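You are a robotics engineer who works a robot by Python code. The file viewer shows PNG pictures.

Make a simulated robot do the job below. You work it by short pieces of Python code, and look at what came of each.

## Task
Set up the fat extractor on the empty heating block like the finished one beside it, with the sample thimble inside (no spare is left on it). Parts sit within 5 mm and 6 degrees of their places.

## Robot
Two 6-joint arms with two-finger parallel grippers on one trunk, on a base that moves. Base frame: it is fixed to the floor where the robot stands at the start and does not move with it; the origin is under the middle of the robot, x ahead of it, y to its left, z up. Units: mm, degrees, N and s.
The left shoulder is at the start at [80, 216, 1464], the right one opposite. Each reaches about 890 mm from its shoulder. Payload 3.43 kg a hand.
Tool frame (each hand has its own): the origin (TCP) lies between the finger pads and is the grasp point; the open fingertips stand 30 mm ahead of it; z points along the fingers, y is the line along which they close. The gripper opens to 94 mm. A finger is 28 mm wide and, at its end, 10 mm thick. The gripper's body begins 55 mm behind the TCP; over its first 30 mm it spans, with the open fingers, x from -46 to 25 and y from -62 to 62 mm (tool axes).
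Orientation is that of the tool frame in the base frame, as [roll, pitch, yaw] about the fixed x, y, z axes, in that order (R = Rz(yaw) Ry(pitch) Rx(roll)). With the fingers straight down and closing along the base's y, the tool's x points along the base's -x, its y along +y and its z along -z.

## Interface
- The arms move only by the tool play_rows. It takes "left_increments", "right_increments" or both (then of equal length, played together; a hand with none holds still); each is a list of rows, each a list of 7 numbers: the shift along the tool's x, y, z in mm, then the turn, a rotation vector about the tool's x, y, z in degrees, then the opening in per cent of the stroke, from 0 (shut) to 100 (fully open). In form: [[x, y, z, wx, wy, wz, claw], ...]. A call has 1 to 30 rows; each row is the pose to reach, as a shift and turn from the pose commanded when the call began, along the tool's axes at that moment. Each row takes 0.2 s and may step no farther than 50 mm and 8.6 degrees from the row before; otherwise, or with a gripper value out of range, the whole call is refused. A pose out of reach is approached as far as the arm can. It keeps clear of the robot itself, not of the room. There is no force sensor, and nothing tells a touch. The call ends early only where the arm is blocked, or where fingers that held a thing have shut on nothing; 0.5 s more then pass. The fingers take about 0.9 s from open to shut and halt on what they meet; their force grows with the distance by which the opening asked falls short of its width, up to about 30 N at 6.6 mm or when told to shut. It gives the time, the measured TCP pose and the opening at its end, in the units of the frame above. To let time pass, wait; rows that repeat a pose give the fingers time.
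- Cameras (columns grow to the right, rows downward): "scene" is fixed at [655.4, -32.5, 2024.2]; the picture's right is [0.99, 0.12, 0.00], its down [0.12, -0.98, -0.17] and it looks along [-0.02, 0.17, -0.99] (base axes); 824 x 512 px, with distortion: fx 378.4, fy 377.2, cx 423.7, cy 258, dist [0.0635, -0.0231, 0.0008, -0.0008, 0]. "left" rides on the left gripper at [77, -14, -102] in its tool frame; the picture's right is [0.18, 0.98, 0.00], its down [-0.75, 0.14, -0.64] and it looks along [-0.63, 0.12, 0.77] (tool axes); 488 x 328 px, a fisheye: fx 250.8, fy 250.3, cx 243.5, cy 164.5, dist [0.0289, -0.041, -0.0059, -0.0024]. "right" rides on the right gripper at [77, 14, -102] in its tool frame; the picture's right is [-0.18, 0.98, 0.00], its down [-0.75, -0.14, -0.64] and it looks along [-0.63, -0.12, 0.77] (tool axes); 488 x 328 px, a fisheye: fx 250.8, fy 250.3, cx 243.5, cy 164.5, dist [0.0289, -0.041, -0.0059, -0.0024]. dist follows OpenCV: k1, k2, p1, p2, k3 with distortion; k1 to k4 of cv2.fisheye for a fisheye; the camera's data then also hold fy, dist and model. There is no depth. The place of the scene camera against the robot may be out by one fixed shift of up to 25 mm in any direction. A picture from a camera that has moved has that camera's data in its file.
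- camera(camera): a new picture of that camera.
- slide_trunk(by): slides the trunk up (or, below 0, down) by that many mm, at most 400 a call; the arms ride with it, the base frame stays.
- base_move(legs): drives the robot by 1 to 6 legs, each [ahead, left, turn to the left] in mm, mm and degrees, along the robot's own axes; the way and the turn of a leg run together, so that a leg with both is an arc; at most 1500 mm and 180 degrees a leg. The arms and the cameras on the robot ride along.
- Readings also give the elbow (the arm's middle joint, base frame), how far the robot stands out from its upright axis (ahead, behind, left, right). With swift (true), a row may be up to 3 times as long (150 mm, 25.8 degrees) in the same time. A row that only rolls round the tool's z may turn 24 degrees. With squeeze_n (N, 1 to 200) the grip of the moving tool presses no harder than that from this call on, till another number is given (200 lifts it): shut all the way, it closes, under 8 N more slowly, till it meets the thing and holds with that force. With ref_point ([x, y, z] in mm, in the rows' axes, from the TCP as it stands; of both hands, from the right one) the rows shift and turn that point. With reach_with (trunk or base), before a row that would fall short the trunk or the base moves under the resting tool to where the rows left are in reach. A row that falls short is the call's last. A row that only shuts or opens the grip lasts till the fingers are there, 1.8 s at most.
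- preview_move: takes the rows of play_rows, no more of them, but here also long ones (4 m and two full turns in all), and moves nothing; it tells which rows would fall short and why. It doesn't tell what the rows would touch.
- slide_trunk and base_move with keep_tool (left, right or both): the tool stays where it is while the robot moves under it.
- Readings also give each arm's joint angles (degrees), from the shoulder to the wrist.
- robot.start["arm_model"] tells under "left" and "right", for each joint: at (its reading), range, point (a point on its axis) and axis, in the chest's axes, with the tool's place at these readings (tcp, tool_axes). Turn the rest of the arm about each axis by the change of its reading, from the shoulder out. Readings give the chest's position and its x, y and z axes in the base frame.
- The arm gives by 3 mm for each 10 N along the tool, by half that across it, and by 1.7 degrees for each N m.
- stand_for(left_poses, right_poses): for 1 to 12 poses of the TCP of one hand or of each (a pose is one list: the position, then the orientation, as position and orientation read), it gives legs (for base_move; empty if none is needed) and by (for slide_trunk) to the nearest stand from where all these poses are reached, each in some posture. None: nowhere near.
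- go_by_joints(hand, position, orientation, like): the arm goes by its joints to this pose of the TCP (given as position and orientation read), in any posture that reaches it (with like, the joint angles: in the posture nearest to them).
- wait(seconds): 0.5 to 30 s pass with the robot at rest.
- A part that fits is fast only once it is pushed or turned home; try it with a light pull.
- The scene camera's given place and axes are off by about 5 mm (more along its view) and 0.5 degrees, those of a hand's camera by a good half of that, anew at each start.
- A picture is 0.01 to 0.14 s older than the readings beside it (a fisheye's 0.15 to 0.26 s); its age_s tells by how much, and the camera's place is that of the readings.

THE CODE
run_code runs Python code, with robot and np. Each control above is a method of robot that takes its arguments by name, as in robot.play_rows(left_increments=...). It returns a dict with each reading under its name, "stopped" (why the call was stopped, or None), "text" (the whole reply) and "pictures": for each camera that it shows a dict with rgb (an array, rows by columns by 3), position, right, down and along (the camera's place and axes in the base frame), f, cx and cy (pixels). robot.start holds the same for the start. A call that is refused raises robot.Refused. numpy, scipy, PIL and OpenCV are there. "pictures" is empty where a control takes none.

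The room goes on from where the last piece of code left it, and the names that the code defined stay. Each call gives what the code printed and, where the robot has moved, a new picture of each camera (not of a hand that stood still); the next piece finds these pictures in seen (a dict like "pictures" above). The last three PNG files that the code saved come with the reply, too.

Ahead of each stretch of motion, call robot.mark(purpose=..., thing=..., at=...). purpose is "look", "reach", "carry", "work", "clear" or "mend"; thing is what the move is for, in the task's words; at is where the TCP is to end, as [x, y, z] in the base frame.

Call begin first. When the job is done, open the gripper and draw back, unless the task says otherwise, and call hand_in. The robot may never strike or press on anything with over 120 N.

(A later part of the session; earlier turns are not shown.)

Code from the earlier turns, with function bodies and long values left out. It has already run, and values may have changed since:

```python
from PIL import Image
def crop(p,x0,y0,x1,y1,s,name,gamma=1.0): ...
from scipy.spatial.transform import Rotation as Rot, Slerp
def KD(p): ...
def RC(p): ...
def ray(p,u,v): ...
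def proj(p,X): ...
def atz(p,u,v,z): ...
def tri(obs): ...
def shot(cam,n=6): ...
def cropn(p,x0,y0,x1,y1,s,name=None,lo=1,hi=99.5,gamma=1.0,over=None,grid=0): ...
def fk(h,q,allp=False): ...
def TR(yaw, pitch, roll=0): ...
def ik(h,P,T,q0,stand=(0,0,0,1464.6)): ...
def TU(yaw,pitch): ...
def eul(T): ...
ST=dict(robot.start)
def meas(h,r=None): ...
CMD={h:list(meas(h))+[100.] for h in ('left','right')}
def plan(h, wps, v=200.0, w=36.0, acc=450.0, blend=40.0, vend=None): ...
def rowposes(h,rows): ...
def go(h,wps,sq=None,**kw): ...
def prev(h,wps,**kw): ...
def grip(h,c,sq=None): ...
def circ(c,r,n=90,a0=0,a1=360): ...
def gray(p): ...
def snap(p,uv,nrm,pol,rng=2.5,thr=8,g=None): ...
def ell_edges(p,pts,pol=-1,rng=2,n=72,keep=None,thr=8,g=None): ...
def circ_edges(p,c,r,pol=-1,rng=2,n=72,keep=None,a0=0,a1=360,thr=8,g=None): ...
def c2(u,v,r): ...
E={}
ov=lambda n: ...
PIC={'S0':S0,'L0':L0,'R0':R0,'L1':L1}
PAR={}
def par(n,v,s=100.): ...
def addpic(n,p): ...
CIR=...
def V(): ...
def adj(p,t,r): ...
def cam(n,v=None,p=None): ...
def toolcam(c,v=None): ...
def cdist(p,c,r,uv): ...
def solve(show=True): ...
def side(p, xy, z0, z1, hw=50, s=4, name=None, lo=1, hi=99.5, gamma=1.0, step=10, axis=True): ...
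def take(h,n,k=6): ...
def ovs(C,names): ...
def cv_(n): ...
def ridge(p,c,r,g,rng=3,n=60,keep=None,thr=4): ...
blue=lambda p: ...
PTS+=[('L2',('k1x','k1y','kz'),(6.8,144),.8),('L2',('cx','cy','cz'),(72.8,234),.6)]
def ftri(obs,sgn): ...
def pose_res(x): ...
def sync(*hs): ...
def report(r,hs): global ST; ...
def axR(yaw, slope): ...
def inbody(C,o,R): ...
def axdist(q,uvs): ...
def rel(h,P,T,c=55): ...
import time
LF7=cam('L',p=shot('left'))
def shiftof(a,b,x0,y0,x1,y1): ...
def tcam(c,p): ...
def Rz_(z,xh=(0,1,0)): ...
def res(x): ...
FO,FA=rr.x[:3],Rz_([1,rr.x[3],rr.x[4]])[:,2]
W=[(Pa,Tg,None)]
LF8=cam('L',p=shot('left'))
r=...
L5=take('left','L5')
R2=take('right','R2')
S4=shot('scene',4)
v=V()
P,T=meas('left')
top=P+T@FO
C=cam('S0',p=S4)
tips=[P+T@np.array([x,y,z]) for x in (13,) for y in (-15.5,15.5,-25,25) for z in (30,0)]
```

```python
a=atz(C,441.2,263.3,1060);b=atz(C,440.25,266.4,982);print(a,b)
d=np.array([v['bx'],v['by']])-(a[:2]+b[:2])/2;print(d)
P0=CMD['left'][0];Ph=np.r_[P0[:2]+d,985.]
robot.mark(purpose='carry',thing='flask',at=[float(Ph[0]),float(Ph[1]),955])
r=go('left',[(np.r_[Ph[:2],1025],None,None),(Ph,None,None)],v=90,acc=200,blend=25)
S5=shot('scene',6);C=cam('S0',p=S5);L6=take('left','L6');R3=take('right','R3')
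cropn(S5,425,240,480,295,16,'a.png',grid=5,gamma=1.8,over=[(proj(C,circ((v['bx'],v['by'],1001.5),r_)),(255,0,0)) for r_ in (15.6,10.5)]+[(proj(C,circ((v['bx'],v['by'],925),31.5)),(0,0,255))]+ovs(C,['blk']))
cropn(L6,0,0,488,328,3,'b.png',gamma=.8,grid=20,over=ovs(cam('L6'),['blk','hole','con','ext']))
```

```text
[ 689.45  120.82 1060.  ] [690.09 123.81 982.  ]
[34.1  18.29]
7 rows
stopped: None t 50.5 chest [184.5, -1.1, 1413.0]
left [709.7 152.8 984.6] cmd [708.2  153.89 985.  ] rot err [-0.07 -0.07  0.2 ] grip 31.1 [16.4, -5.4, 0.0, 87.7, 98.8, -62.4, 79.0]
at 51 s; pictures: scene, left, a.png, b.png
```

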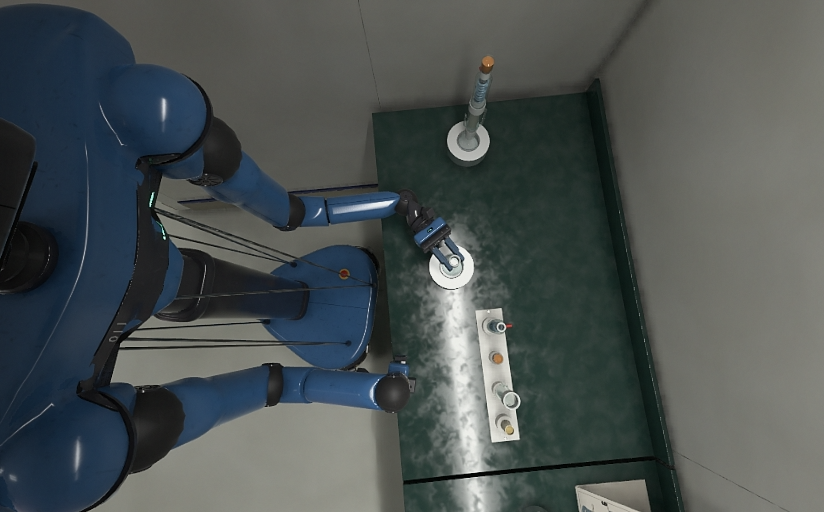

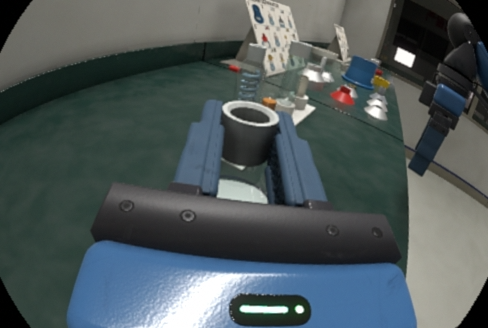

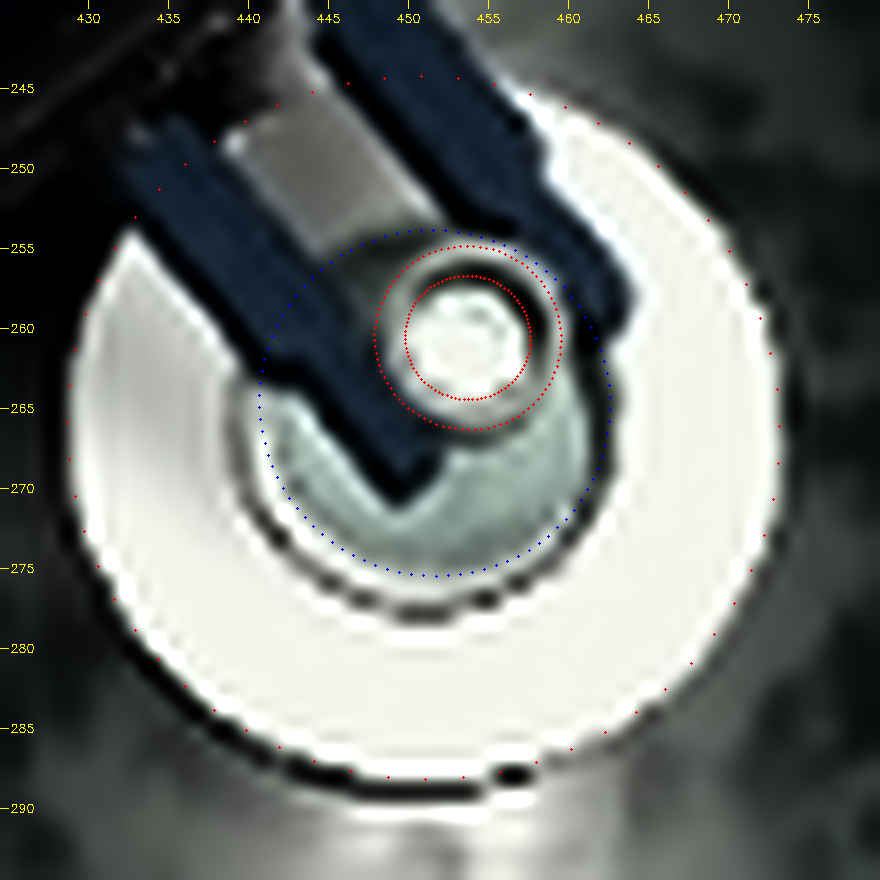

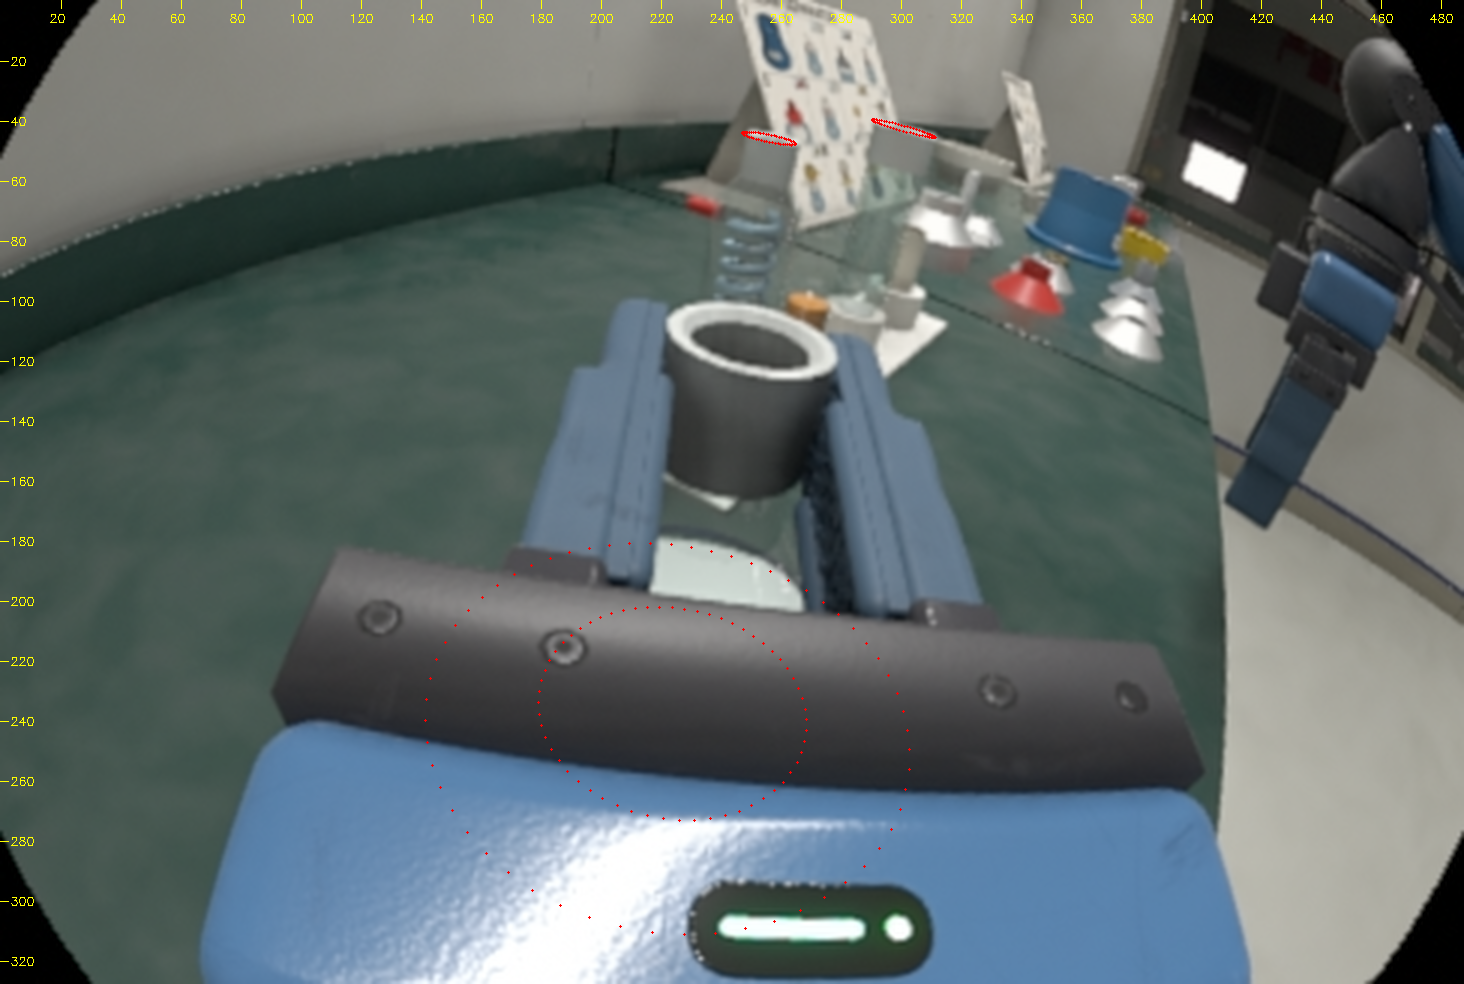

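```python
r=go('left',[(np.r_[CMD['left'][0][:2]+[-0.2,0.3],955.0],None,None)],v=35,acc=100)
L7=take('left','L7');R4=take('right','R4')
Image.fromarray(np.hstack([cropn(p,205,85,295,210,6,grid=10,gamma=.7) for p in (L6,L7)])).save('a.png')
print(shiftof(L6,L7,226,103,274,128))
cropn(R4,430,90,488,230,7,'b.png',grid=10)
STAND=(184,-1.5,-0.3,1413.4)
for roll in (90,-90):
    T=TR(-45,0,roll);P=np.array([632,223,1105.]);q,e=ik('left',P,T,ST['left_joint angles'],STAND)
    tc=toolcam('L');cw={**tc,'position':P+T@tc['position'],'right':T@tc['right'],'down':T@tc['down'],'along':T@tc['along']}
    print(roll,q,e,cw['position'],proj(cw,[(724,140.6,z) for z in (896,972,1105,1228,1300)]).round().tolist())
```

```text
6 rows
stopped: None t 51.9 chest [183.4, -3.0, 1414.5]
left [708.5 153.4 958.1] cmd [708.   154.19 955.  ] rot err [-0.5  -0.21 -0.01] grip 31.1 [16.5, -3.8, 0.0, 80.6, 102.1, -63.7, 72.9]
(0.991, array([ 0.02, -0.08], dtype=float32))
90 [ 35.06 -12.91   0.   119.07  87.12 -80.19  16.42] 4.439383914504261e-13 [ 504.5   241.01 1121.08] [[413.0, 123.0], [365.0, 108.0], [243.0, 80.0], [120.0, 66.0], [64.0, 64.0]]
-90 [ 33.06 -15.39   0.   110.47  98.88 -74.86 172.  ] 57.46969508070593 [ 613.99  350.5  1088.92] [[54.0, 53.0], [110.0, 52.0], [246.0, 67.0], [362.0, 94.0], [410.0, 111.0]]
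at 52 s; pictures: scene, left, a.png, b.png
```

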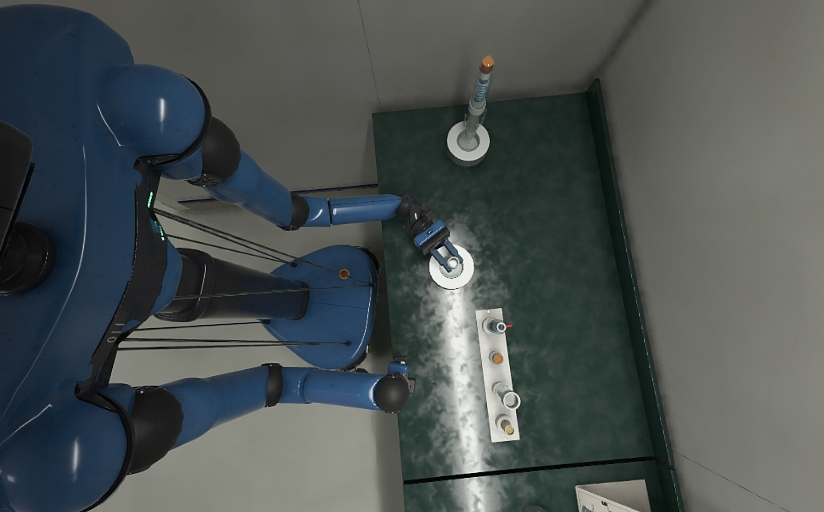

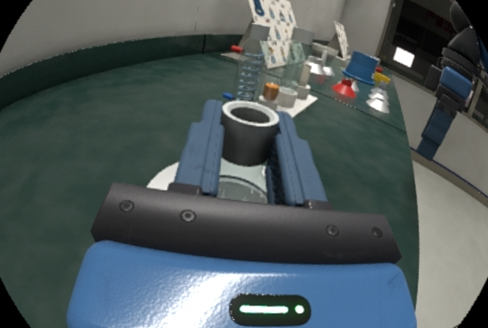

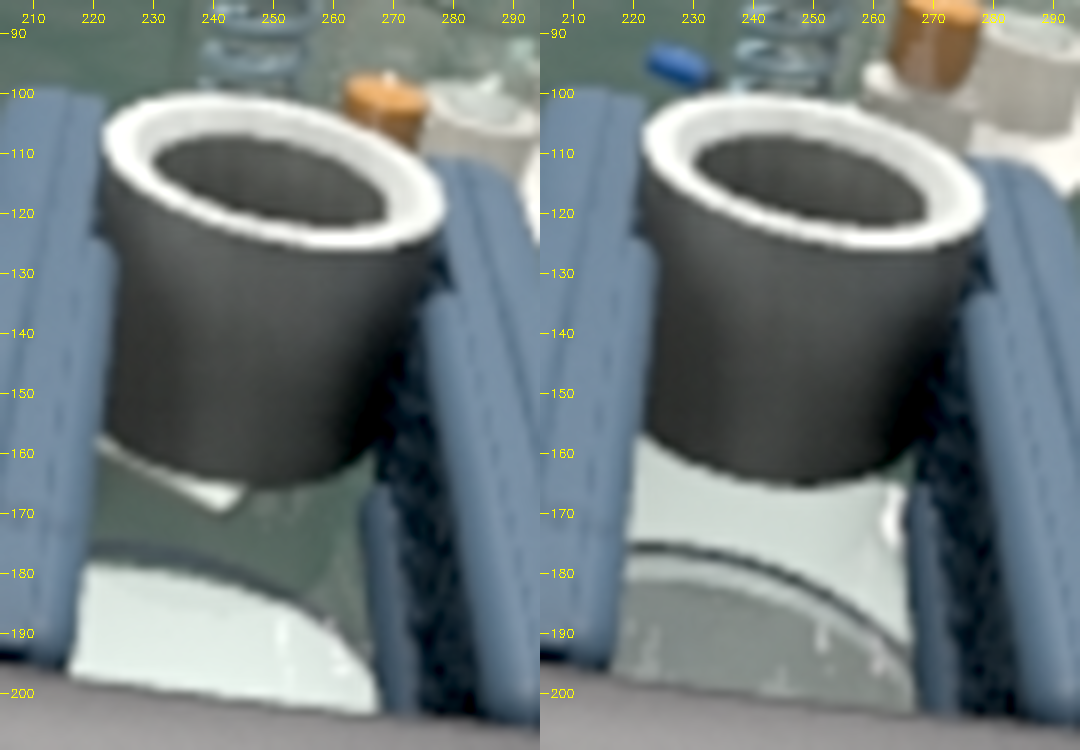

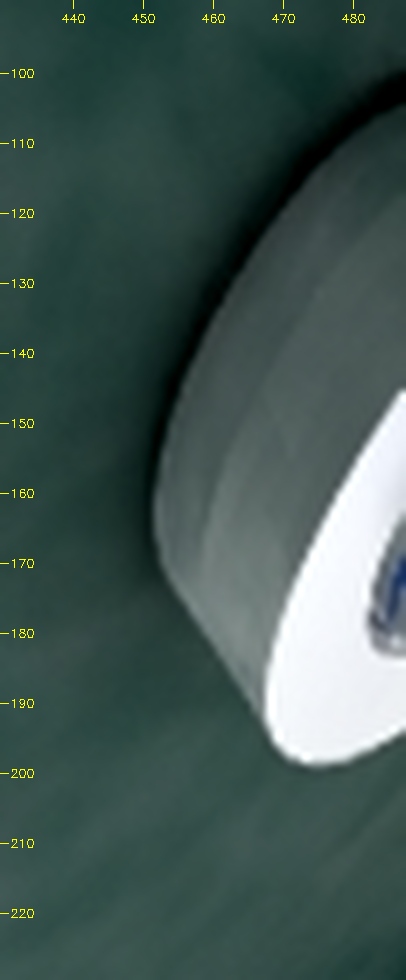

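```python
def go2(wl,wr,kl={},kr={},check=False):
    a,ea=plan('left',wl,**kl);b,eb=plan('right',wr,**kr);n=max(len(a),len(b))
    a=np.vstack([a]+[a[-1:]]*(n-len(a)));b=np.vstack([np.r_[np.zeros(6),CMD['right'][2]][None]]*(n-len(b))+[b])
    kw=dict(left_increments=a.round(3).tolist(),right_increments=b.round(3).tolist())
    t=robot.preview_move(**kw)['text'];print(n,t)
    if check or 'every row' not in t or 'short' in t: return None
    r=robot.play_rows(**kw);CMD['left']=ea;CMD['right']=eb;report(r,['left','right']);return r
for z in (1114,1165):
    print(ik('right',(723,132,z),TU(80,58),[0,30,0,60,0,-60,0],STAND))
robot.mark(purpose='clear',thing='flask',at=[632,223,1105])
P,T,_=CMD['left']
r=robot.play_rows(left_increments=[[1.5,0,0,0,0,0,0],[1.5,0,0,0,0,0,60]]);CMD['left']=[P+1.5*T[:,0],T,60.];report(r,['left'])
P,T,_=CMD['left'];back=np.array([-1,1,0])/2**.5
if r['left_grip_width']>50:
    robot.mark(purpose='reach',thing='extractor body',at=[890,-193,1022])
    r=go2([(P+back*55+[0,0,12],None,None),((632,223,1105),TR(-45,0,90),None)],[((812,-180,1055),TU(-10,58),75)],kl=dict(blend=25,w=40),kr=dict(v=130))
    L8=take('left','L8');R5=take('right','R5');S6=shot('scene',6)
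    cropn(L8,0,0,488,328,3,'a.png',gamma=.8,grid=20,over=ovs(cam('L8'),['blk','hole','con','ext']))
    cropn(R5,0,0,488,328,3,'b.png',gamma=.8,grid=20,over=ovs(cam('R5'),['blk','hole','con','ext']))
```

```text
(array([ -29.09,   32.62,    0.  ,   93.93,   25.18, -103.8 ,  -40.14]), 2.464687597113098e-13)
(array([ -29.09,   37.07,    0.  ,   96.47,   26.1 , -110.1 ,  -36.98]), 2.907663916574775e-13)
stopped: None t 53.0 chest [184.1, -0.7, 1414.5]
left [710.1 154.1 956.6] cmd [707.92 154.27 956.5 ] rot err [-0.08 -0.2  -0.1 ] grip 55.9 [16.7, -3.9, 0.0, 80.6, 101.6, -63.8, 72.7]
15 every row is in reach
stopped: None t 56.4 chest [184.5, -0.3, 1414.6]
left [ 633.1  222.9 1105.4] cmd [ 632.  223. 1105.] rot err [-0.14  0.14 -0.1 ] grip 55.9 [35.2, -12.9, 0.0, 119.0, 87.3, -80.2, 16.5]
right [ 816.  -180.4 1052.8] cmd [ 812. -180. 1055.] rot err [-0.1  -0.08 -0.15] grip 71.0 [-7.7, 20.6, 0.0, 102.0, -9.1, -91.6, 14.6]
at 56 s; pictures: scene, right, left, a.png, b.png
```

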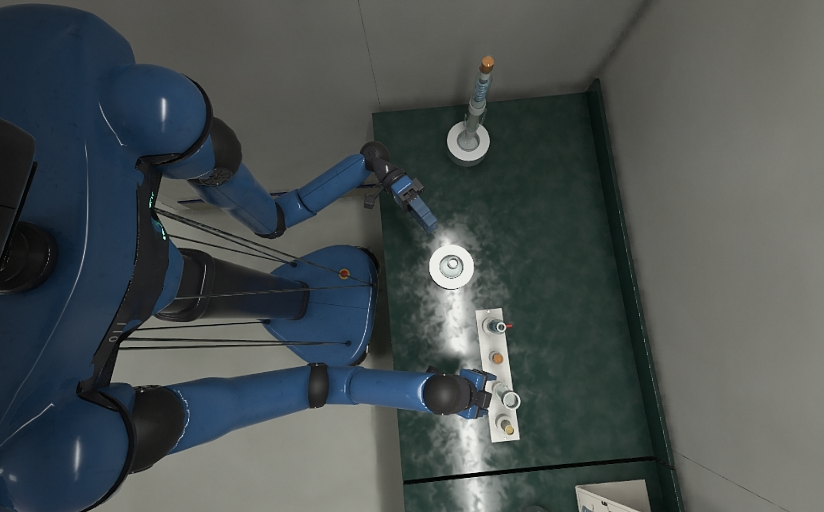

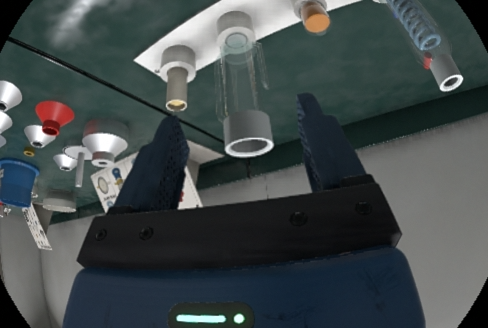

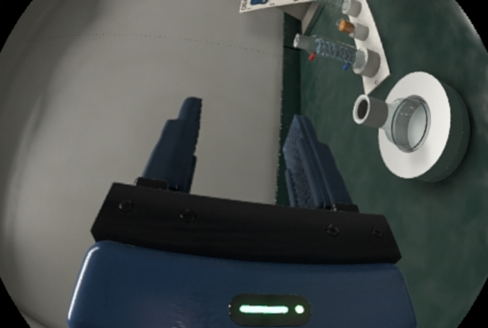

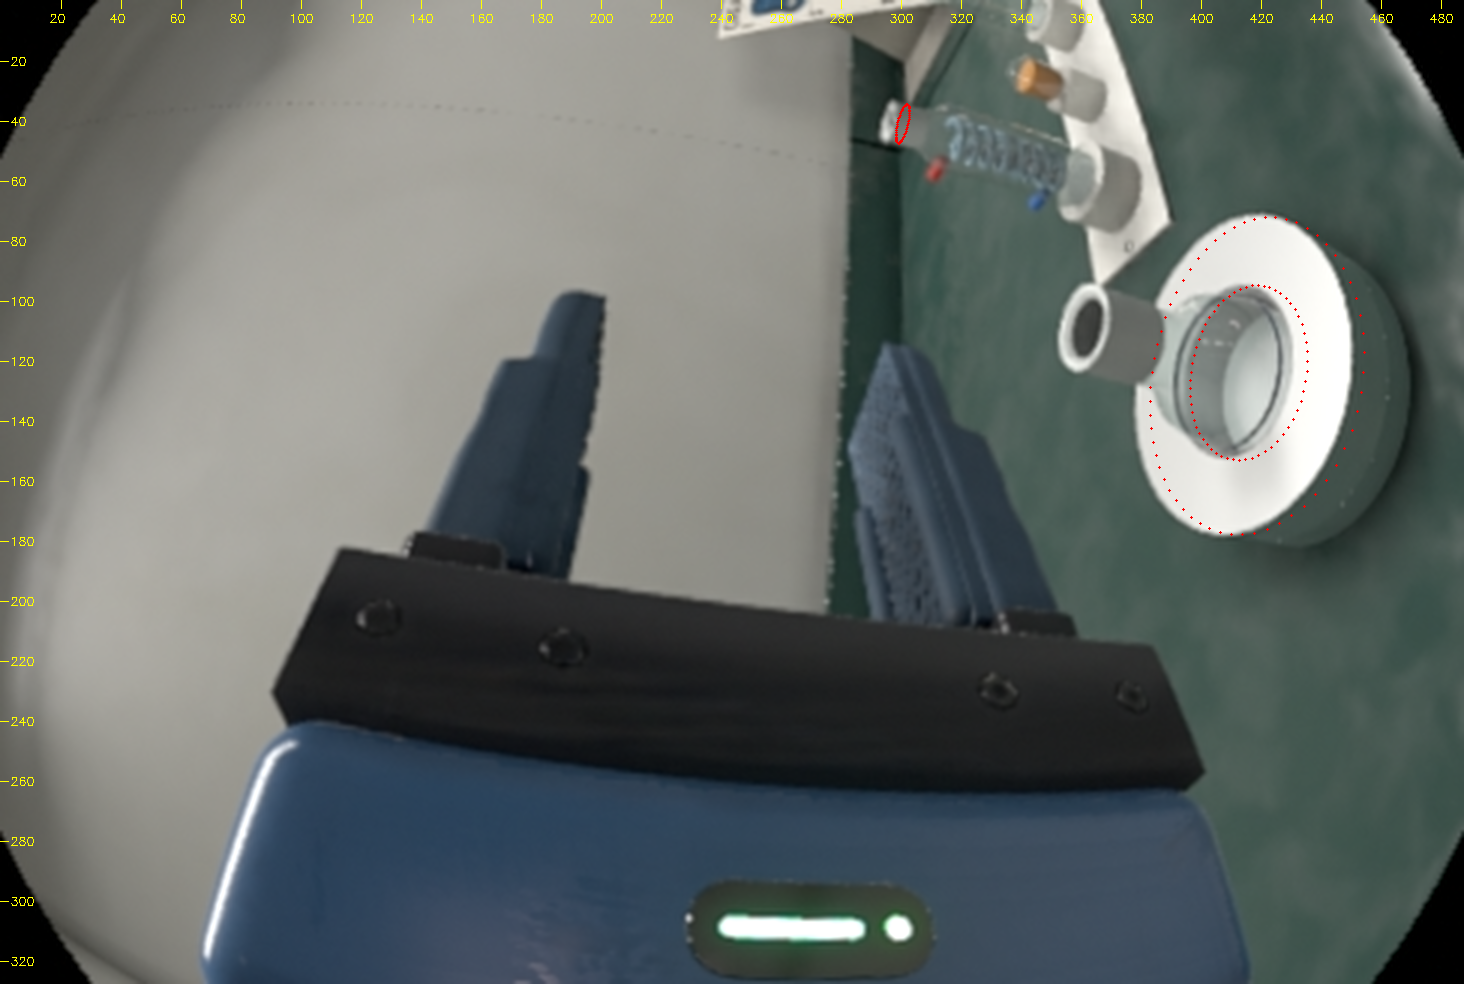

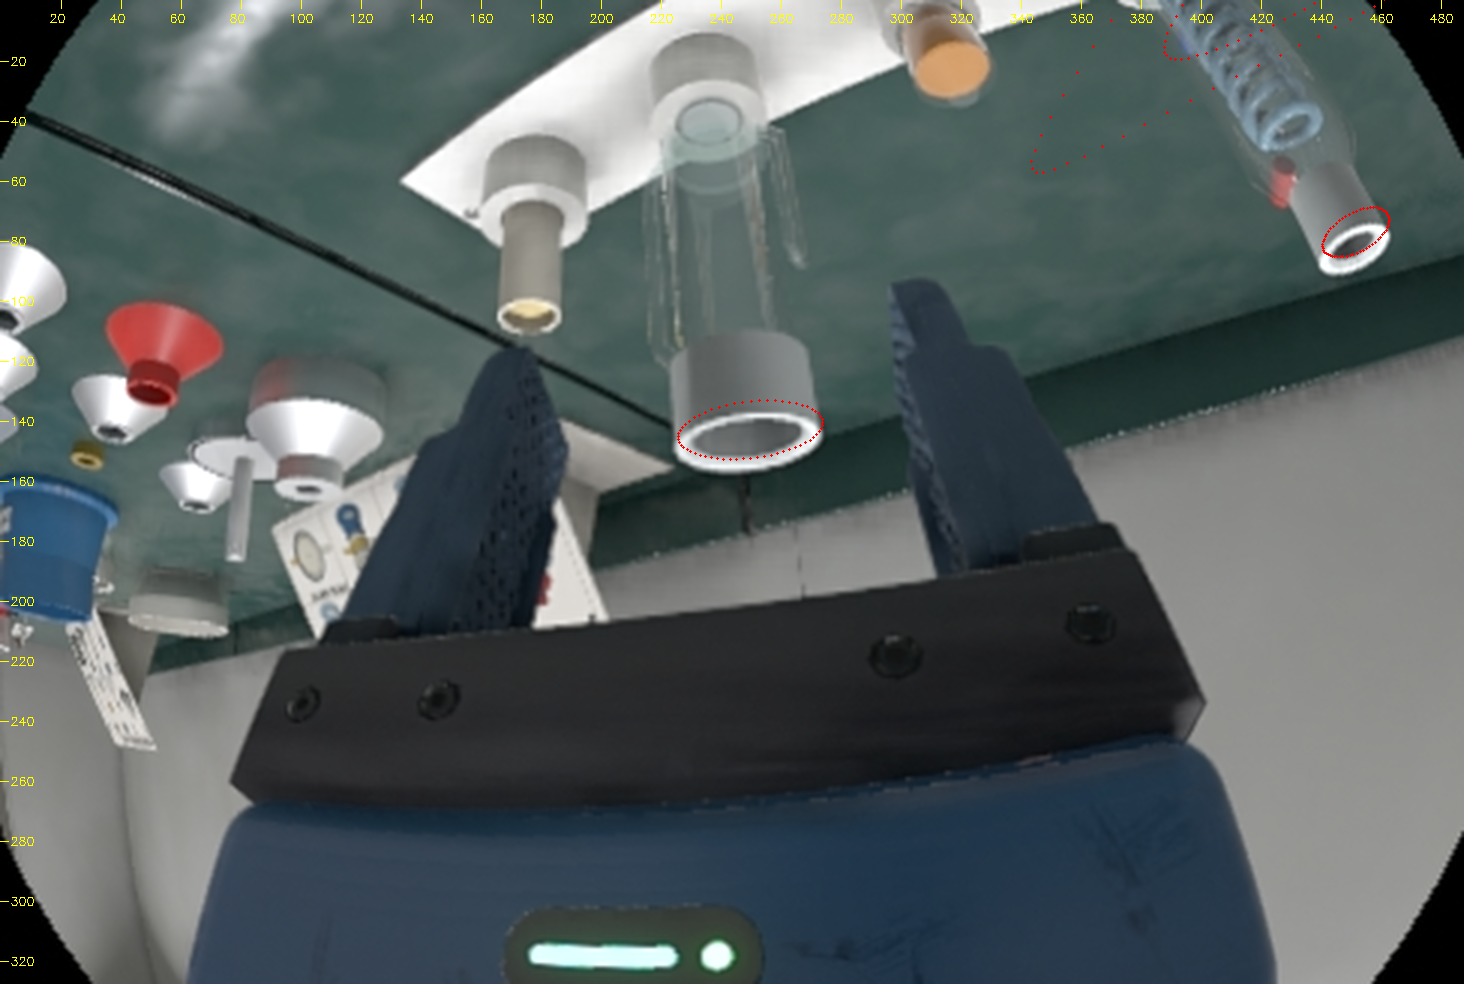

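```python
L8b=shot('left');R5b=shot('right')
print(shiftof(L8,L8b,345,60,470,190),shiftof(R5,R5b,215,100,285,165),L8b['position']-L8['position'],R5b['position']-R5['position'])
L8=take('left','L8');R5=take('right','R5')
p3=lambda *a:np.array(a)/3-.5
E['L8','blk']=ell_edges(L8,p3((1135,410),(1160,305),(1260,213),(1330,265),(1352,360),(1310,485),(1225,536),(1160,495)),keep=lambda u,v:not(u<390 and 98<v<131),rng=2.5)
E['L8','fl2']=ell_edges(L8,p3((1059,340),(1067,302),(1092,283),(1110,315),(1102,353),(1078,372)))
E['R5','ext']=ell_edges(R5,p3((674,452),(700,424),(760,412),(823,432),(795,460),(735,472)))
E['R5','con']=ell_edges(R5,p3((1319,264),(1335,237),(1372,222),(1390,235),(1372,261),(1337,275)),rng=1.5)
E['R5','th']=ell_edges(R5,p3((497,315),(510,301),(530,297),(562,317),(550,331),(528,335)),rng=1.2)
par('f2z',972);par('tr',11.5);par('f2x',724);par('f2y',140.6)
CIR['fl2']=('f2x','f2y','f2z','fr');CIR['th']=('tx','ty','tz','tr')
for n,x in dict(ox=878,oy=-107,oz=905,orr=12,k2x=809,k2y=12).items(): par(n,x)
CIR['or']=('ox','oy','oz','orr')
E['R5','or']=ell_edges(R5,p3((916,72),(925,50),(955,41),(989,66),(980,88),(950,98)),rng=1.2,g=R5['rgb'][...,0]*2-R5['rgb'][...,2])
PTS+=[('R5',('k1x','k1y','kz'),(132.5,60),.6),('L8',('cx','cy','cz'),(295.7,40),.5),('S0',('ox','oy','oz'),(497.6,358.3),.3),
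      ('S0',('k2x','k2y','kz'),(475.3,310.3),.5),('L8',('k2x','k2y','kz'),(390.3,73.5),.6),('L3',('k2x','k2y','kz'),(120.4,91.4),.6),('L5',('cx','cy','cz'),(221.3,77.7),.5),('L6',('cx','cy','cz'),(255.7,44.8),.6)]
solve()
print({n:np.array([PAR[f'{n}{k}{i}'][0] for k in 'tr' for i in range(3)]) for n in PIC if n[0]!='S'})
```

```text
(1.0, array([-0.,  0.], dtype=float32)) (1.0, array([0., 0.], dtype=float32)) [0. 0. 0.] [0. 0. 0.]
S0 blk 53 0.05 0.15 | S0 hole 39 0.0 0.21 | S0 blk2 56 -0.01 0.1 | S0 fl 72 0.06 0.09 | S0 ext 67 -0.06 0.11 | S0 con 72 -0.03 0.08 | R0 blk 72 -0.01 0.14 | L1 blk 48 -0.03 0.12 | L1 blk2 58 0.03 0.11 | L1 fl 72 0.08 0.16 | L2 fl 70 -0.05 0.35 | L2 blk 26 -0.03 0.12 | L2 blk2 56 -0.03 0.1 | L1 ring 24 -0.07 0.05 | L2 ring 26 0.04 0.07 | L3 blk 62 -0.02 0.1 | L3 blk2 57 -0.02 0.09 | R2 blk 26 -0.05 0.08 | L8 blk 65 0.07 0.12 | L8 fl2 72 0.03 0.2 | R5 ext 72 0.04 0.15 | R5 con 72 0.02 0.1 | R5 th 72 0.02 0.19 | R5 or 67 -0.01 0.14 | S0 k1x [-0.    0.08] | L0 k1x [0.31 0.18] | L1 k1x [ 0.06 -0.1 ] | L0 ex [-0.29 -0.33] | S0 tx [-0.01  0.17] | L0 tx [-0.52  0.86] | L2 k1x [-0.12 -0.64] | L2 cx [-0.19  0.32] | R5 k1x [-0.01  0.02] | L8 cx [0.18 0.41] | S0 ox [0.06 0.27] | S0 k2x [-0.3   0.03] | L8 k2x [-0.4   0.29] | L3 k2x [-0.19 -0.05] | L5 cx [-0.18 -0.4 ] | L6 cx [-0.15 -0.62] | L tips [ 0.84 -0.1  -1.35 -0.11 -1.13  0.07] | R tips [ 0.04  0.57  0.06 -0.12  0.52  0.07] | 
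St0=6.01, Sr0=-0.40, St1=-6.01, Sr1=0.14, St2=13.91, Sr2=0.53, Sb=0.15, Lt0=-2.26, Lr0=-0.10, Lt1=0.33, Lr1=0.39, Lt2=-3.23, Lr2=-0.01, Lb=0.24, Rt0=2.75, Rr0=-0.09, Rt1=0.22, Rr1=0.08, Rt2=1.86, Rr2=0.16, Rb=0.24, bx=724.4±0.9, by=140.8±0.5, bz=897.0±0.7, br=66.0±0.2, hr=36.3±0.4, mx=736.2±1.3, my=542.8±1.1, fx=580.5±0.9, fy=251.7±0.5, fz=951.1±0.7, fr=16.0±0.1, fri=12.0±100.0, ex=900.6±1.2, ey=-196.7±0.9, ez=1014.1±0.8, er=21.1±0.2, cx=862.2±0.9, cy=-20.0±0.7, cz=1011.0±0.7, cr=11.9±0.2, k1x=891.1±1.5, k1y=-343.1±1.8, kz=850.0±1.3, tx=919.1±1.9, ty=-284.6±1.5, tz=931.9±1.5, fw=13.1±0.3, ft=29.2±0.6, gz=878.3±0.9, gr=32.1±0.2, f2z=973.7±1.7, tr=12.8±0.2, f2x=724.1±2.5, f2y=142.3±1.2, ox=880.3±1.5, oy=-108.3±0.8, oz=909.4±1.5, orr=12.1±0.2, k2x=813.1±1.6, k2y=20.4±1.1
{'L0': array([-0.03,  0.06, -0.04, -0.01, -0.01, -0.01]), 'R0': array([ 0.16, -0.12, -0.13, -0.01,  0.03, -0.02]), 'L1': array([ 0.39, -0.41, -0.79,  0.09,  0.05,  0.05]), 'L2': array([ 0.1 ,  0.55,  0.83, -0.08, -0.02, -0.06]), 'L3': array([-0.54,  0.95, -0.37, -0.07, -0.04,  0.01]), 'L5': array([-0.17, -0.36, -0.14,  0.04, -0.02, -0.  ]), 'R2': array([-0.41,  0.6 ,  0.37, -0.05, -0.06,  0.07]), 'L6': array([-0.12, -0.38, -0.18,  0.04, -0.01, -0.01]), 'R3': array([-0.,  0.,  0., -0.,  0., -0.]), 'L7': array([ 0., -0.,  0., -0., -0.,  0.]), 'R4': array([-0.,  0., -0.,  0., -0.,  0.]), 'L8': array([ 2.4 ,  0.02, -0.17, -0.03,  0.2 ,  0.01]), 'R5': array([-0.09, -1.21, -0.32,  0.07,  0.01, -0.04])}
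at 56 s; pictures: none, as the robot has not moved
```

```python
def loosen(n,t=3,r=.4):
    for i in range(3): PAR[f'{n}t{i}'][2]=t;PAR[f'{n}r{i}'][2]=r
loosen('L8');loosen('L5',1.5,.2);loosen('L6',1.5,.2)
for n in ('R3','L7','R4'):
    del PIC[n]
    for k in 'tr':
        for i in range(3): del PAR[f'{n}{k}{i}']
solve();v=V()
print({n:np.array([PAR[f'{n}{k}{i}'][0] for k in 'tr' for i in range(3)]) for n in ('L8','R5','L5','L6')})
C=cam('R5')
a=side(C,(v['ex'],v['ey']),820,1040,50,5);b=side(C,(v['tx'],v['ty']),820,1040,40,5);c=side(cam('L8'),(v['ox'],v['oy']),820,1040,30,5);d=side(cam('L8'),(v['bx'],v['by']),820,1040,45,5)
Image.fromarray(np.hstack([a,b,c,d])).save('a.png')
```

```text
S0 blk 53 0.06 0.16 | S0 hole 39 0.0 0.2 | S0 blk2 56 -0.02 0.11 | S0 fl 72 0.06 0.09 | S0 ext 67 -0.06 0.11 | S0 con 72 -0.03 0.07 | R0 blk 72 0.0 0.14 | L1 blk 48 -0.01 0.12 | L1 blk2 58 0.03 0.11 | L1 fl 72 0.09 0.16 | L2 fl 70 -0.05 0.35 | L2 blk 26 -0.02 0.12 | L2 blk2 56 -0.03 0.1 | L1 ring 24 -0.07 0.05 | L2 ring 26 0.04 0.07 | L3 blk 62 0.0 0.1 | L3 blk2 57 -0.02 0.09 | R2 blk 26 -0.05 0.08 | L8 blk 65 0.02 0.1 | L8 fl2 72 0.03 0.2 | R5 ext 72 0.04 0.14 | R5 con 72 0.02 0.1 | R5 th 72 0.02 0.19 | R5 or 67 -0.01 0.14 | S0 k1x [0.02 0.06] | L0 k1x [0.4  0.14] | L1 k1x [ 0.14 -0.07] | L0 ex [-0.19 -0.17] | S0 tx [0.01 0.15] | L0 tx [-0.43  0.94] | L2 k1x [-0.04 -0.62] | L2 cx [0.02 0.62] | R5 k1x [-0.09  0.02] | L8 cx [-0.14 -0.02] | S0 ox [0.05 0.2 ] | S0 k2x [-0.27 -0.02] | L8 k2x [-0.37  0.12] | L3 k2x [-0.09 -0.02] | L5 cx [-0.06 -0.08] | L6 cx [-0.05 -0.16] | L tips [ 0.59 -0.27 -0.56 -0.16 -0.36  0.05] | R tips [ 0.14  0.53  0.01 -0.03  0.44 -0.02] | 
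St0=8.14, Sr0=-0.52, St1=-8.04, Sr1=0.07, St2=15.11, Sr2=0.59, Sb=0.15, Lt0=-2.16, Lr0=-0.08, Lt1=0.05, Lr1=0.29, Lt2=-1.86, Lr2=-0.00, Lb=0.23, Rt0=2.95, Rr0=-0.09, Rt1=0.01, Rr1=0.00, Rt2=2.36, Rr2=0.18, Rb=0.25, bx=725.0±0.9, by=140.4±0.5, bz=896.1±0.8, br=66.0±0.2, hr=36.3±0.4, mx=737.2±1.3, my=541.8±1.1, fx=581.5±0.9, fy=251.6±0.5, fz=950.2±0.8, fr=16.0±0.1, fri=12.0±100.0, ex=901.1±1.3, ey=-196.8±0.9, ez=1013.5±0.9, er=21.1±0.2, cx=862.9±1.1, cy=-20.0±0.7, cz=1010.5±0.8, cr=11.9±0.2, k1x=891.5±1.7, k1y=-343.7±1.8, kz=849.0±1.4, tx=919.5±2.0, ty=-284.9±1.6, tz=931.2±1.6, fw=13.0±0.3, ft=29.5±0.6, gz=877.5±0.9, gr=32.1±0.2, f2z=972.5±1.7, tr=12.8±0.2, f2x=725.0±2.5, f2y=142.0±1.2, ox=880.6±1.6, oy=-108.4±0.8, oz=909.0±1.6, orr=12.1±0.2, k2x=813.8±1.7, k2y=20.2±1.1
{'L8': array([ 3.47, -0.2 , -0.07, -0.19,  0.38, -0.11]), 'R5': array([-0.03, -1.31, -0.31,  0.07,  0.01, -0.04]), 'L5': array([-0.35, -0.49, -0.2 ,  0.06, -0.04, -0.01]), 'L6': array([-0.26, -0.69, -0.33,  0.08, -0.02, -0.02])}
cam [ 704.96 -142.59 1096.1 ] dist 203.5 right [-0.27 -0.96]
cam [ 704.96 -142.59 1096.1 ] dist 257.5 right [-0.55 -0.83]
cam [ 506.41  240.86 1118.16] dist 511.9 right [-0.68 -0.73]
cam [ 506.41  240.86 1118.16] dist 240.6 right [-0.42 -0.91]
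at 56 s; pictures: a.png
```

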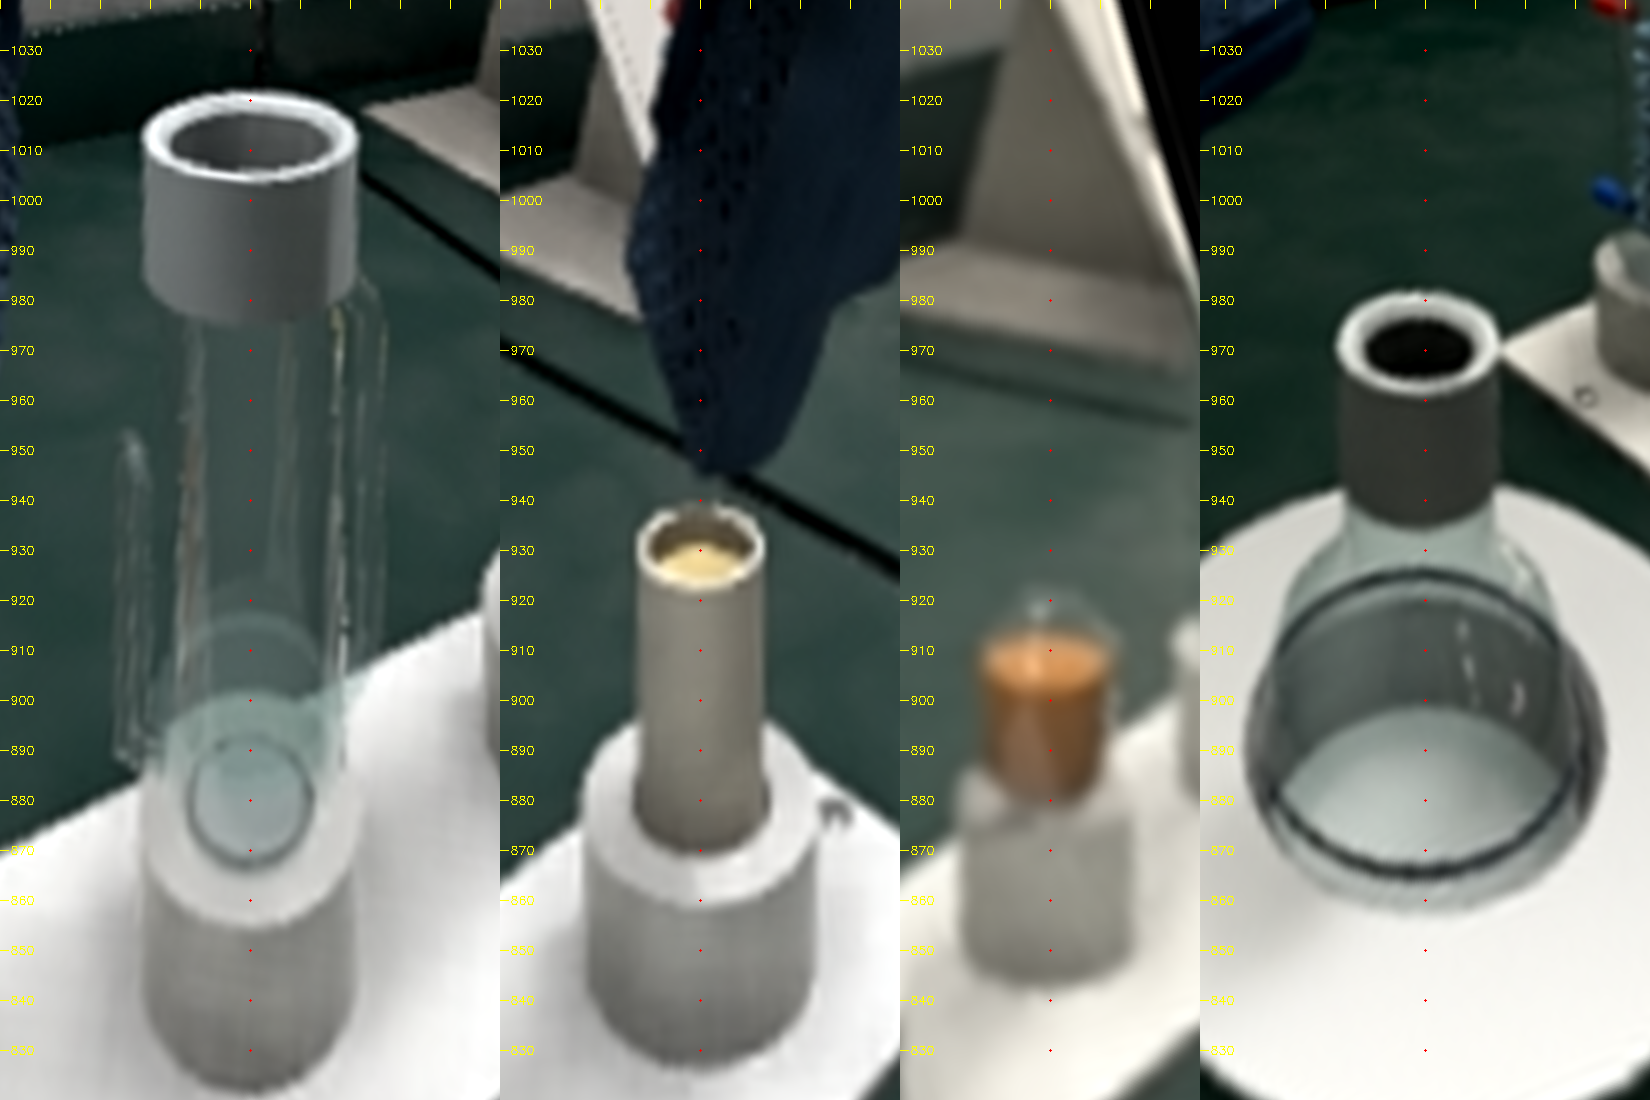

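```python
def tcp_from(n):
    C=cam(n);tc=toolcam(n[0]);T=RC(C)@RC(tc).T;return C['position']-T@tc['position'],T
P,T=tcp_from('R5');print(P,meas('right')[0],np.degrees(Rot.from_matrix(T@CMD['right'][1].T).as_rotvec()))
CMD['right'][0]=P
def hdir(yaw): return np.array([np.cos(np.radians(yaw)),np.sin(np.radians(yaw)),0])
Pg=np.array([v['ex'],v['ey'],v['ez']+8])-9*hdir(-10)
robot.mark(purpose='reach',thing='extractor body',at=Pg.round(1).tolist())
r=go('right',[(Pg+[-22,4,16],None,70),(Pg,None,66)],v=120,acc=250,blend=20)
R6=take('right','R6')
cropn(R6,120,0,380,220,5,'a.png',gamma=.8,grid=20,over=ovs(cam('R6'),['ext','th','or']))
```

```text
[ 816.84 -179.31 1050.64] [ 816.  -180.4 1052.8] [ 0.05  0.1  -0.07]
6 rows
stopped: None t 58.1 chest [184.4, -0.4, 1414.6]
right [ 888.8 -193.8 1024.5] cmd [ 892.26 -195.27 1021.55] rot err [ 0.03  0.2  -0.1 ] grip 61.8 [-5.1, 29.7, 0.0, 81.8, -7.9, -80.6, 14.0]
at 58 s; pictures: scene, right, a.png
```

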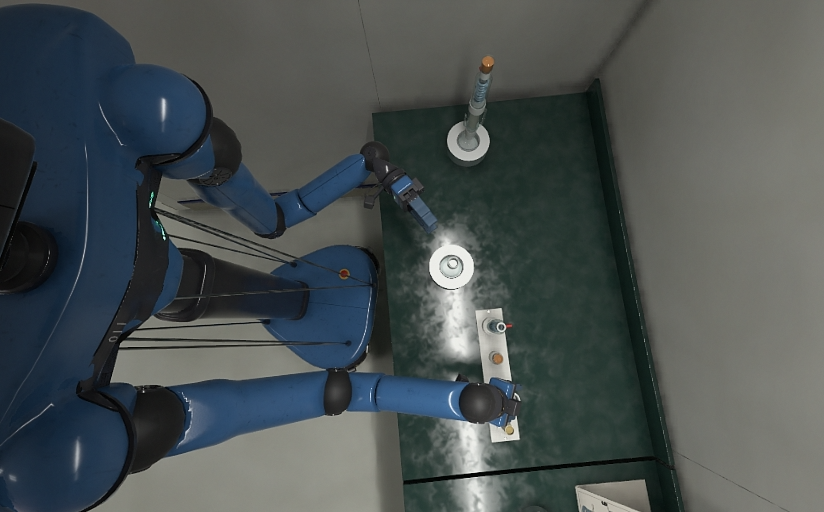

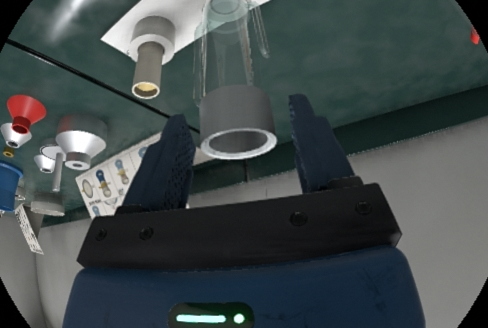

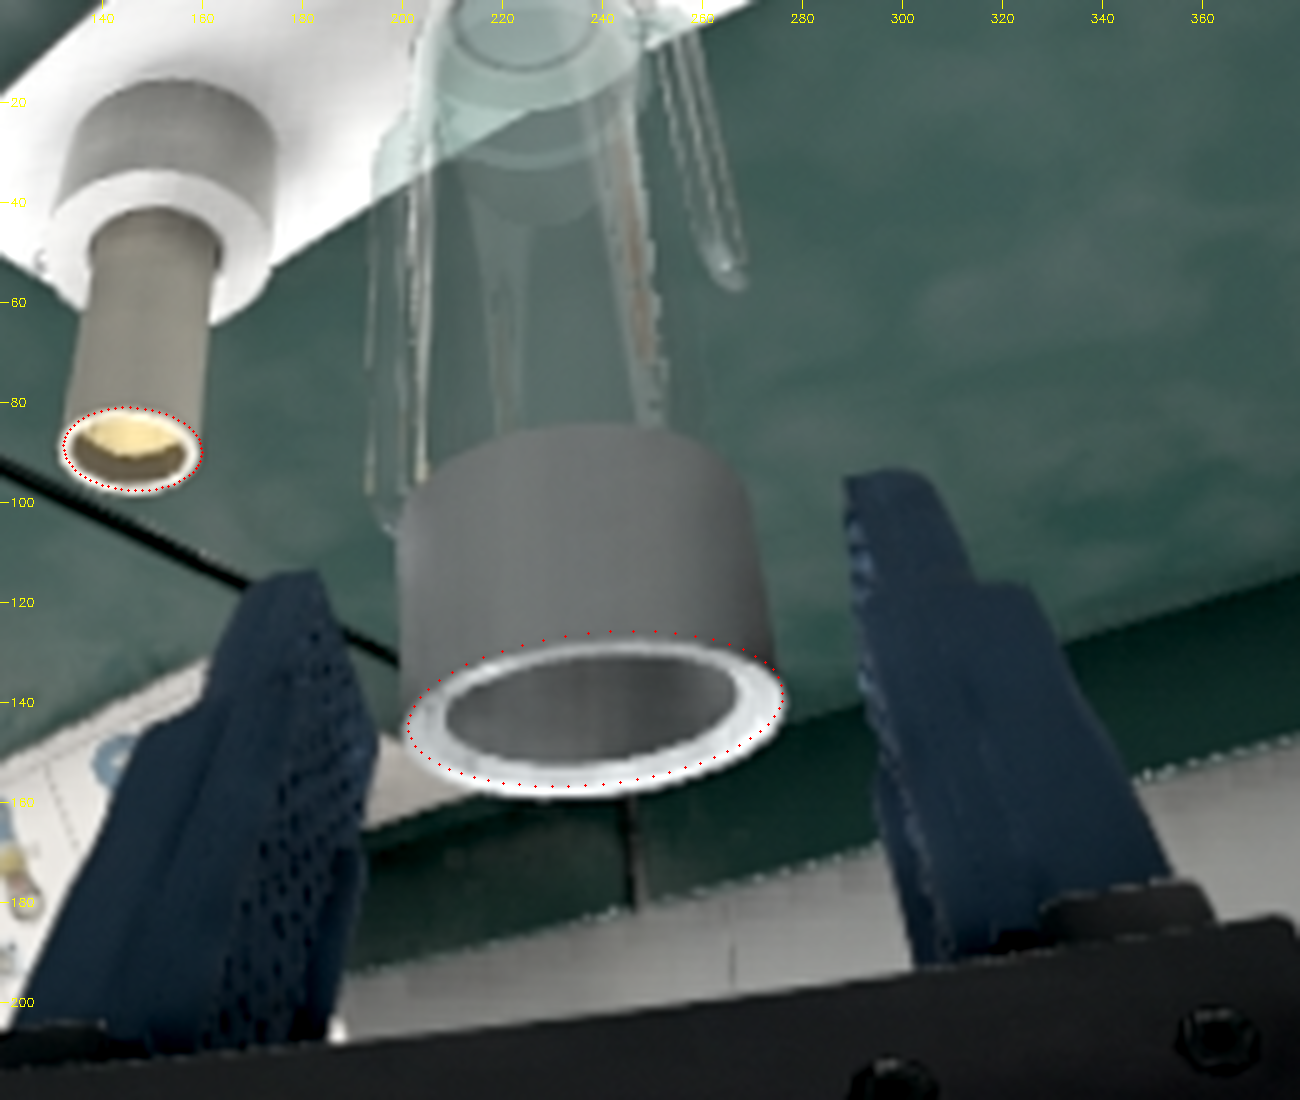

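```python
C=cam('R6');loosen('R6',1.5,.12);loosen('R5',1.5,.12)
E['R6','ext']=ell_edges(R6,np.array([(404,735),(450,680),(620,641),(740,660),(788,706),(720,772),(560,799),(450,780)])/5+[119.5,-.5],thr=5)
E['R6','th']=circ_edges(C,*cv_('th'),rng=1.5)
cropn(R6,90,20,130,60,10,'b.png',grid=5)
PTS+=[('R6',('k1x','k1y','kz'),(100.2,39.3),.9)]
solve();v=V();P,T=tcp_from('R6');print(P,meas('right')[0],np.degrees(Rot.from_matrix(T@CMD['right'][1].T).as_rotvec()))
d=np.array([v['ex'],v['ey'],v['ez']])-P;print('h,lat,v',d@hdir(-10),d@hdir(80),d[2])
```

```text
S0 blk 53 0.05 0.16 | S0 hole 39 0.0 0.2 | S0 blk2 56 -0.02 0.1 | S0 fl 72 0.05 0.09 | S0 ext 67 -0.05 0.11 | S0 con 72 -0.02 0.07 | R0 blk 72 -0.0 0.14 | L1 blk 48 -0.01 0.12 | L1 blk2 58 0.03 0.11 | L1 fl 72 0.09 0.16 | L2 fl 70 -0.05 0.35 | L2 blk 26 -0.03 0.12 | L2 blk2 56 -0.03 0.1 | L1 ring 24 -0.06 0.05 | L2 ring 26 0.04 0.07 | L3 blk 62 -0.0 0.1 | L3 blk2 57 -0.02 0.09 | R2 blk 26 -0.05 0.08 | L8 blk 65 0.02 0.1 | L8 fl2 72 0.03 0.2 | R5 ext 72 0.04 0.15 | R5 con 72 0.01 0.09 | R5 th 72 0.08 0.18 | R5 or 67 -0.01 0.14 | R6 ext 72 0.01 0.24 | R6 th 72 -0.03 0.14 | S0 k1x [0.06 0.07] | L0 k1x [0.49 0.14] | L1 k1x [ 0.15 -0.08] | L0 ex [-0.15 -0.25] | S0 tx [-0.13  0.07] | L0 tx [-0.41  0.91] | L2 k1x [-0.04 -0.62] | L2 cx [0.   0.47] | R5 k1x [0.02 0.06] | L8 cx [-0.04 -0.01] | S0 ox [0.05 0.21] | S0 k2x [-0.26 -0.02] | L8 k2x [-0.39  0.12] | L3 k2x [-0.08 -0.04] | L5 cx [-0.03 -0.02] | L6 cx [-0.  -0.1] | R6 k1x [-0.3  -0.11] | L tips [ 0.44 -0.24 -0.5  -0.16 -0.29  0.07] | R tips [ 0.12  0.53 -0.09 -0.14  0.32 -0.14] | 
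St0=6.58, Sr0=-0.51, St1=-8.03, Sr1=0.13, St2=17.76, Sr2=0.63, Sb=0.16, Lt0=-2.07, Lr0=-0.08, Lt1=0.01, Lr1=0.26, Lt2=-1.65, Lr2=0.02, Lb=0.24, Rt0=2.94, Rr0=-0.13, Rt1=-0.06, Rr1=0.03, Rt2=2.41, Rr2=0.14, Rb=0.30, bx=724.5±0.9, by=140.6±0.5, bz=896.2±0.8, br=65.8±0.2, hr=36.3±0.4, mx=737.0±1.3, my=541.1±1.1, fx=581.3±0.9, fy=251.5±0.5, fz=950.3±0.8, fr=16.0±0.1, fri=12.0±100.0, ex=899.8±1.4, ey=-196.2±1.1, ez=1013.3±0.9, er=21.0±0.2, cx=861.8±1.1, cy=-19.5±0.8, cz=1010.1±0.8, cr=11.9±0.2, k1x=890.3±1.6, k1y=-342.6±1.9, kz=849.2±1.4, tx=917.7±1.8, ty=-283.8±1.6, tz=931.4±1.5, fw=13.0±0.3, ft=29.5±0.6, gz=877.7±0.9, gr=32.0±0.2, f2z=972.3±1.7, tr=12.6±0.2, f2x=724.6±2.5, f2y=142.0±1.2, ox=879.6±1.6, oy=-107.9±1.0, oz=908.7±1.6, orr=12.1±0.2, k2x=813.0±1.7, k2y=20.5±1.2
[ 889.42 -193.28 1021.95] [ 888.8 -193.8 1024.5] [ 0.03  0.23 -0.14]
h,lat,v 10.693332269693576 -1.0352153859646211 -8.670902804787033
at 58 s; pictures: b.png
```

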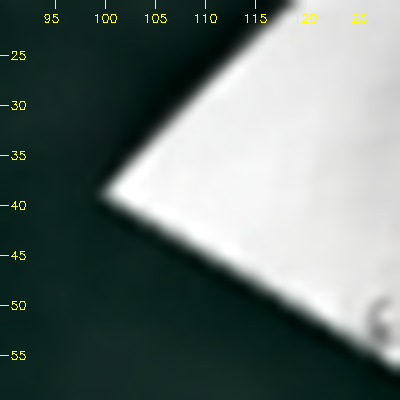

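```python
def close(h,d=(0,0,0),pre=None,c=0,sq=None):
    P,T,c0=CMD[h];s=(T.T@np.array(d,float)).round(3).tolist()
    a={h+'_increments':[s+[0,0,0,c0 if pre is None else pre],s+[0,0,0,c]]}
    if sq: a['squeeze_n']=sq
    r=robot.play_rows(**a);CMD[h]=[P+d,T,float(c)];report(r,[h]);return r
CMD['right'][0]=P
r=close('right',-1.0*hdir(80)+0.7*hdir(-10),pre=55)
time.sleep(.5);R7=shot('right',4)
Image.fromarray(np.hstack([cropn(p,170,0,310,200,5,grid=20,gamma=.8) for p in (R6,R7)])).save('a.png')
print(shiftof(R6,R7,212,124,266,162),shiftof(R6,R7,210,1,245,36),shiftof(R6,R7,128,70,164,104))
```

```text
stopped: None t 59.2 chest [184.3, -0.4, 1414.6]
right [ 888.1 -195.8 1025.2] cmd [ 889.94 -194.38 1021.95] rot err [-0.03 -0.2  -0.1 ] grip 40.9 [-5.0, 29.6, 0.0, 81.8, -7.9, -80.2, 13.9]
(0.977, array([ 0.61, -0.76], dtype=float32)) (0.945, array([ 0.94, -1.31], dtype=float32)) (0.983, array([ 0.67, -1.28], dtype=float32))
at 59 s; pictures: scene, right, a.png
```

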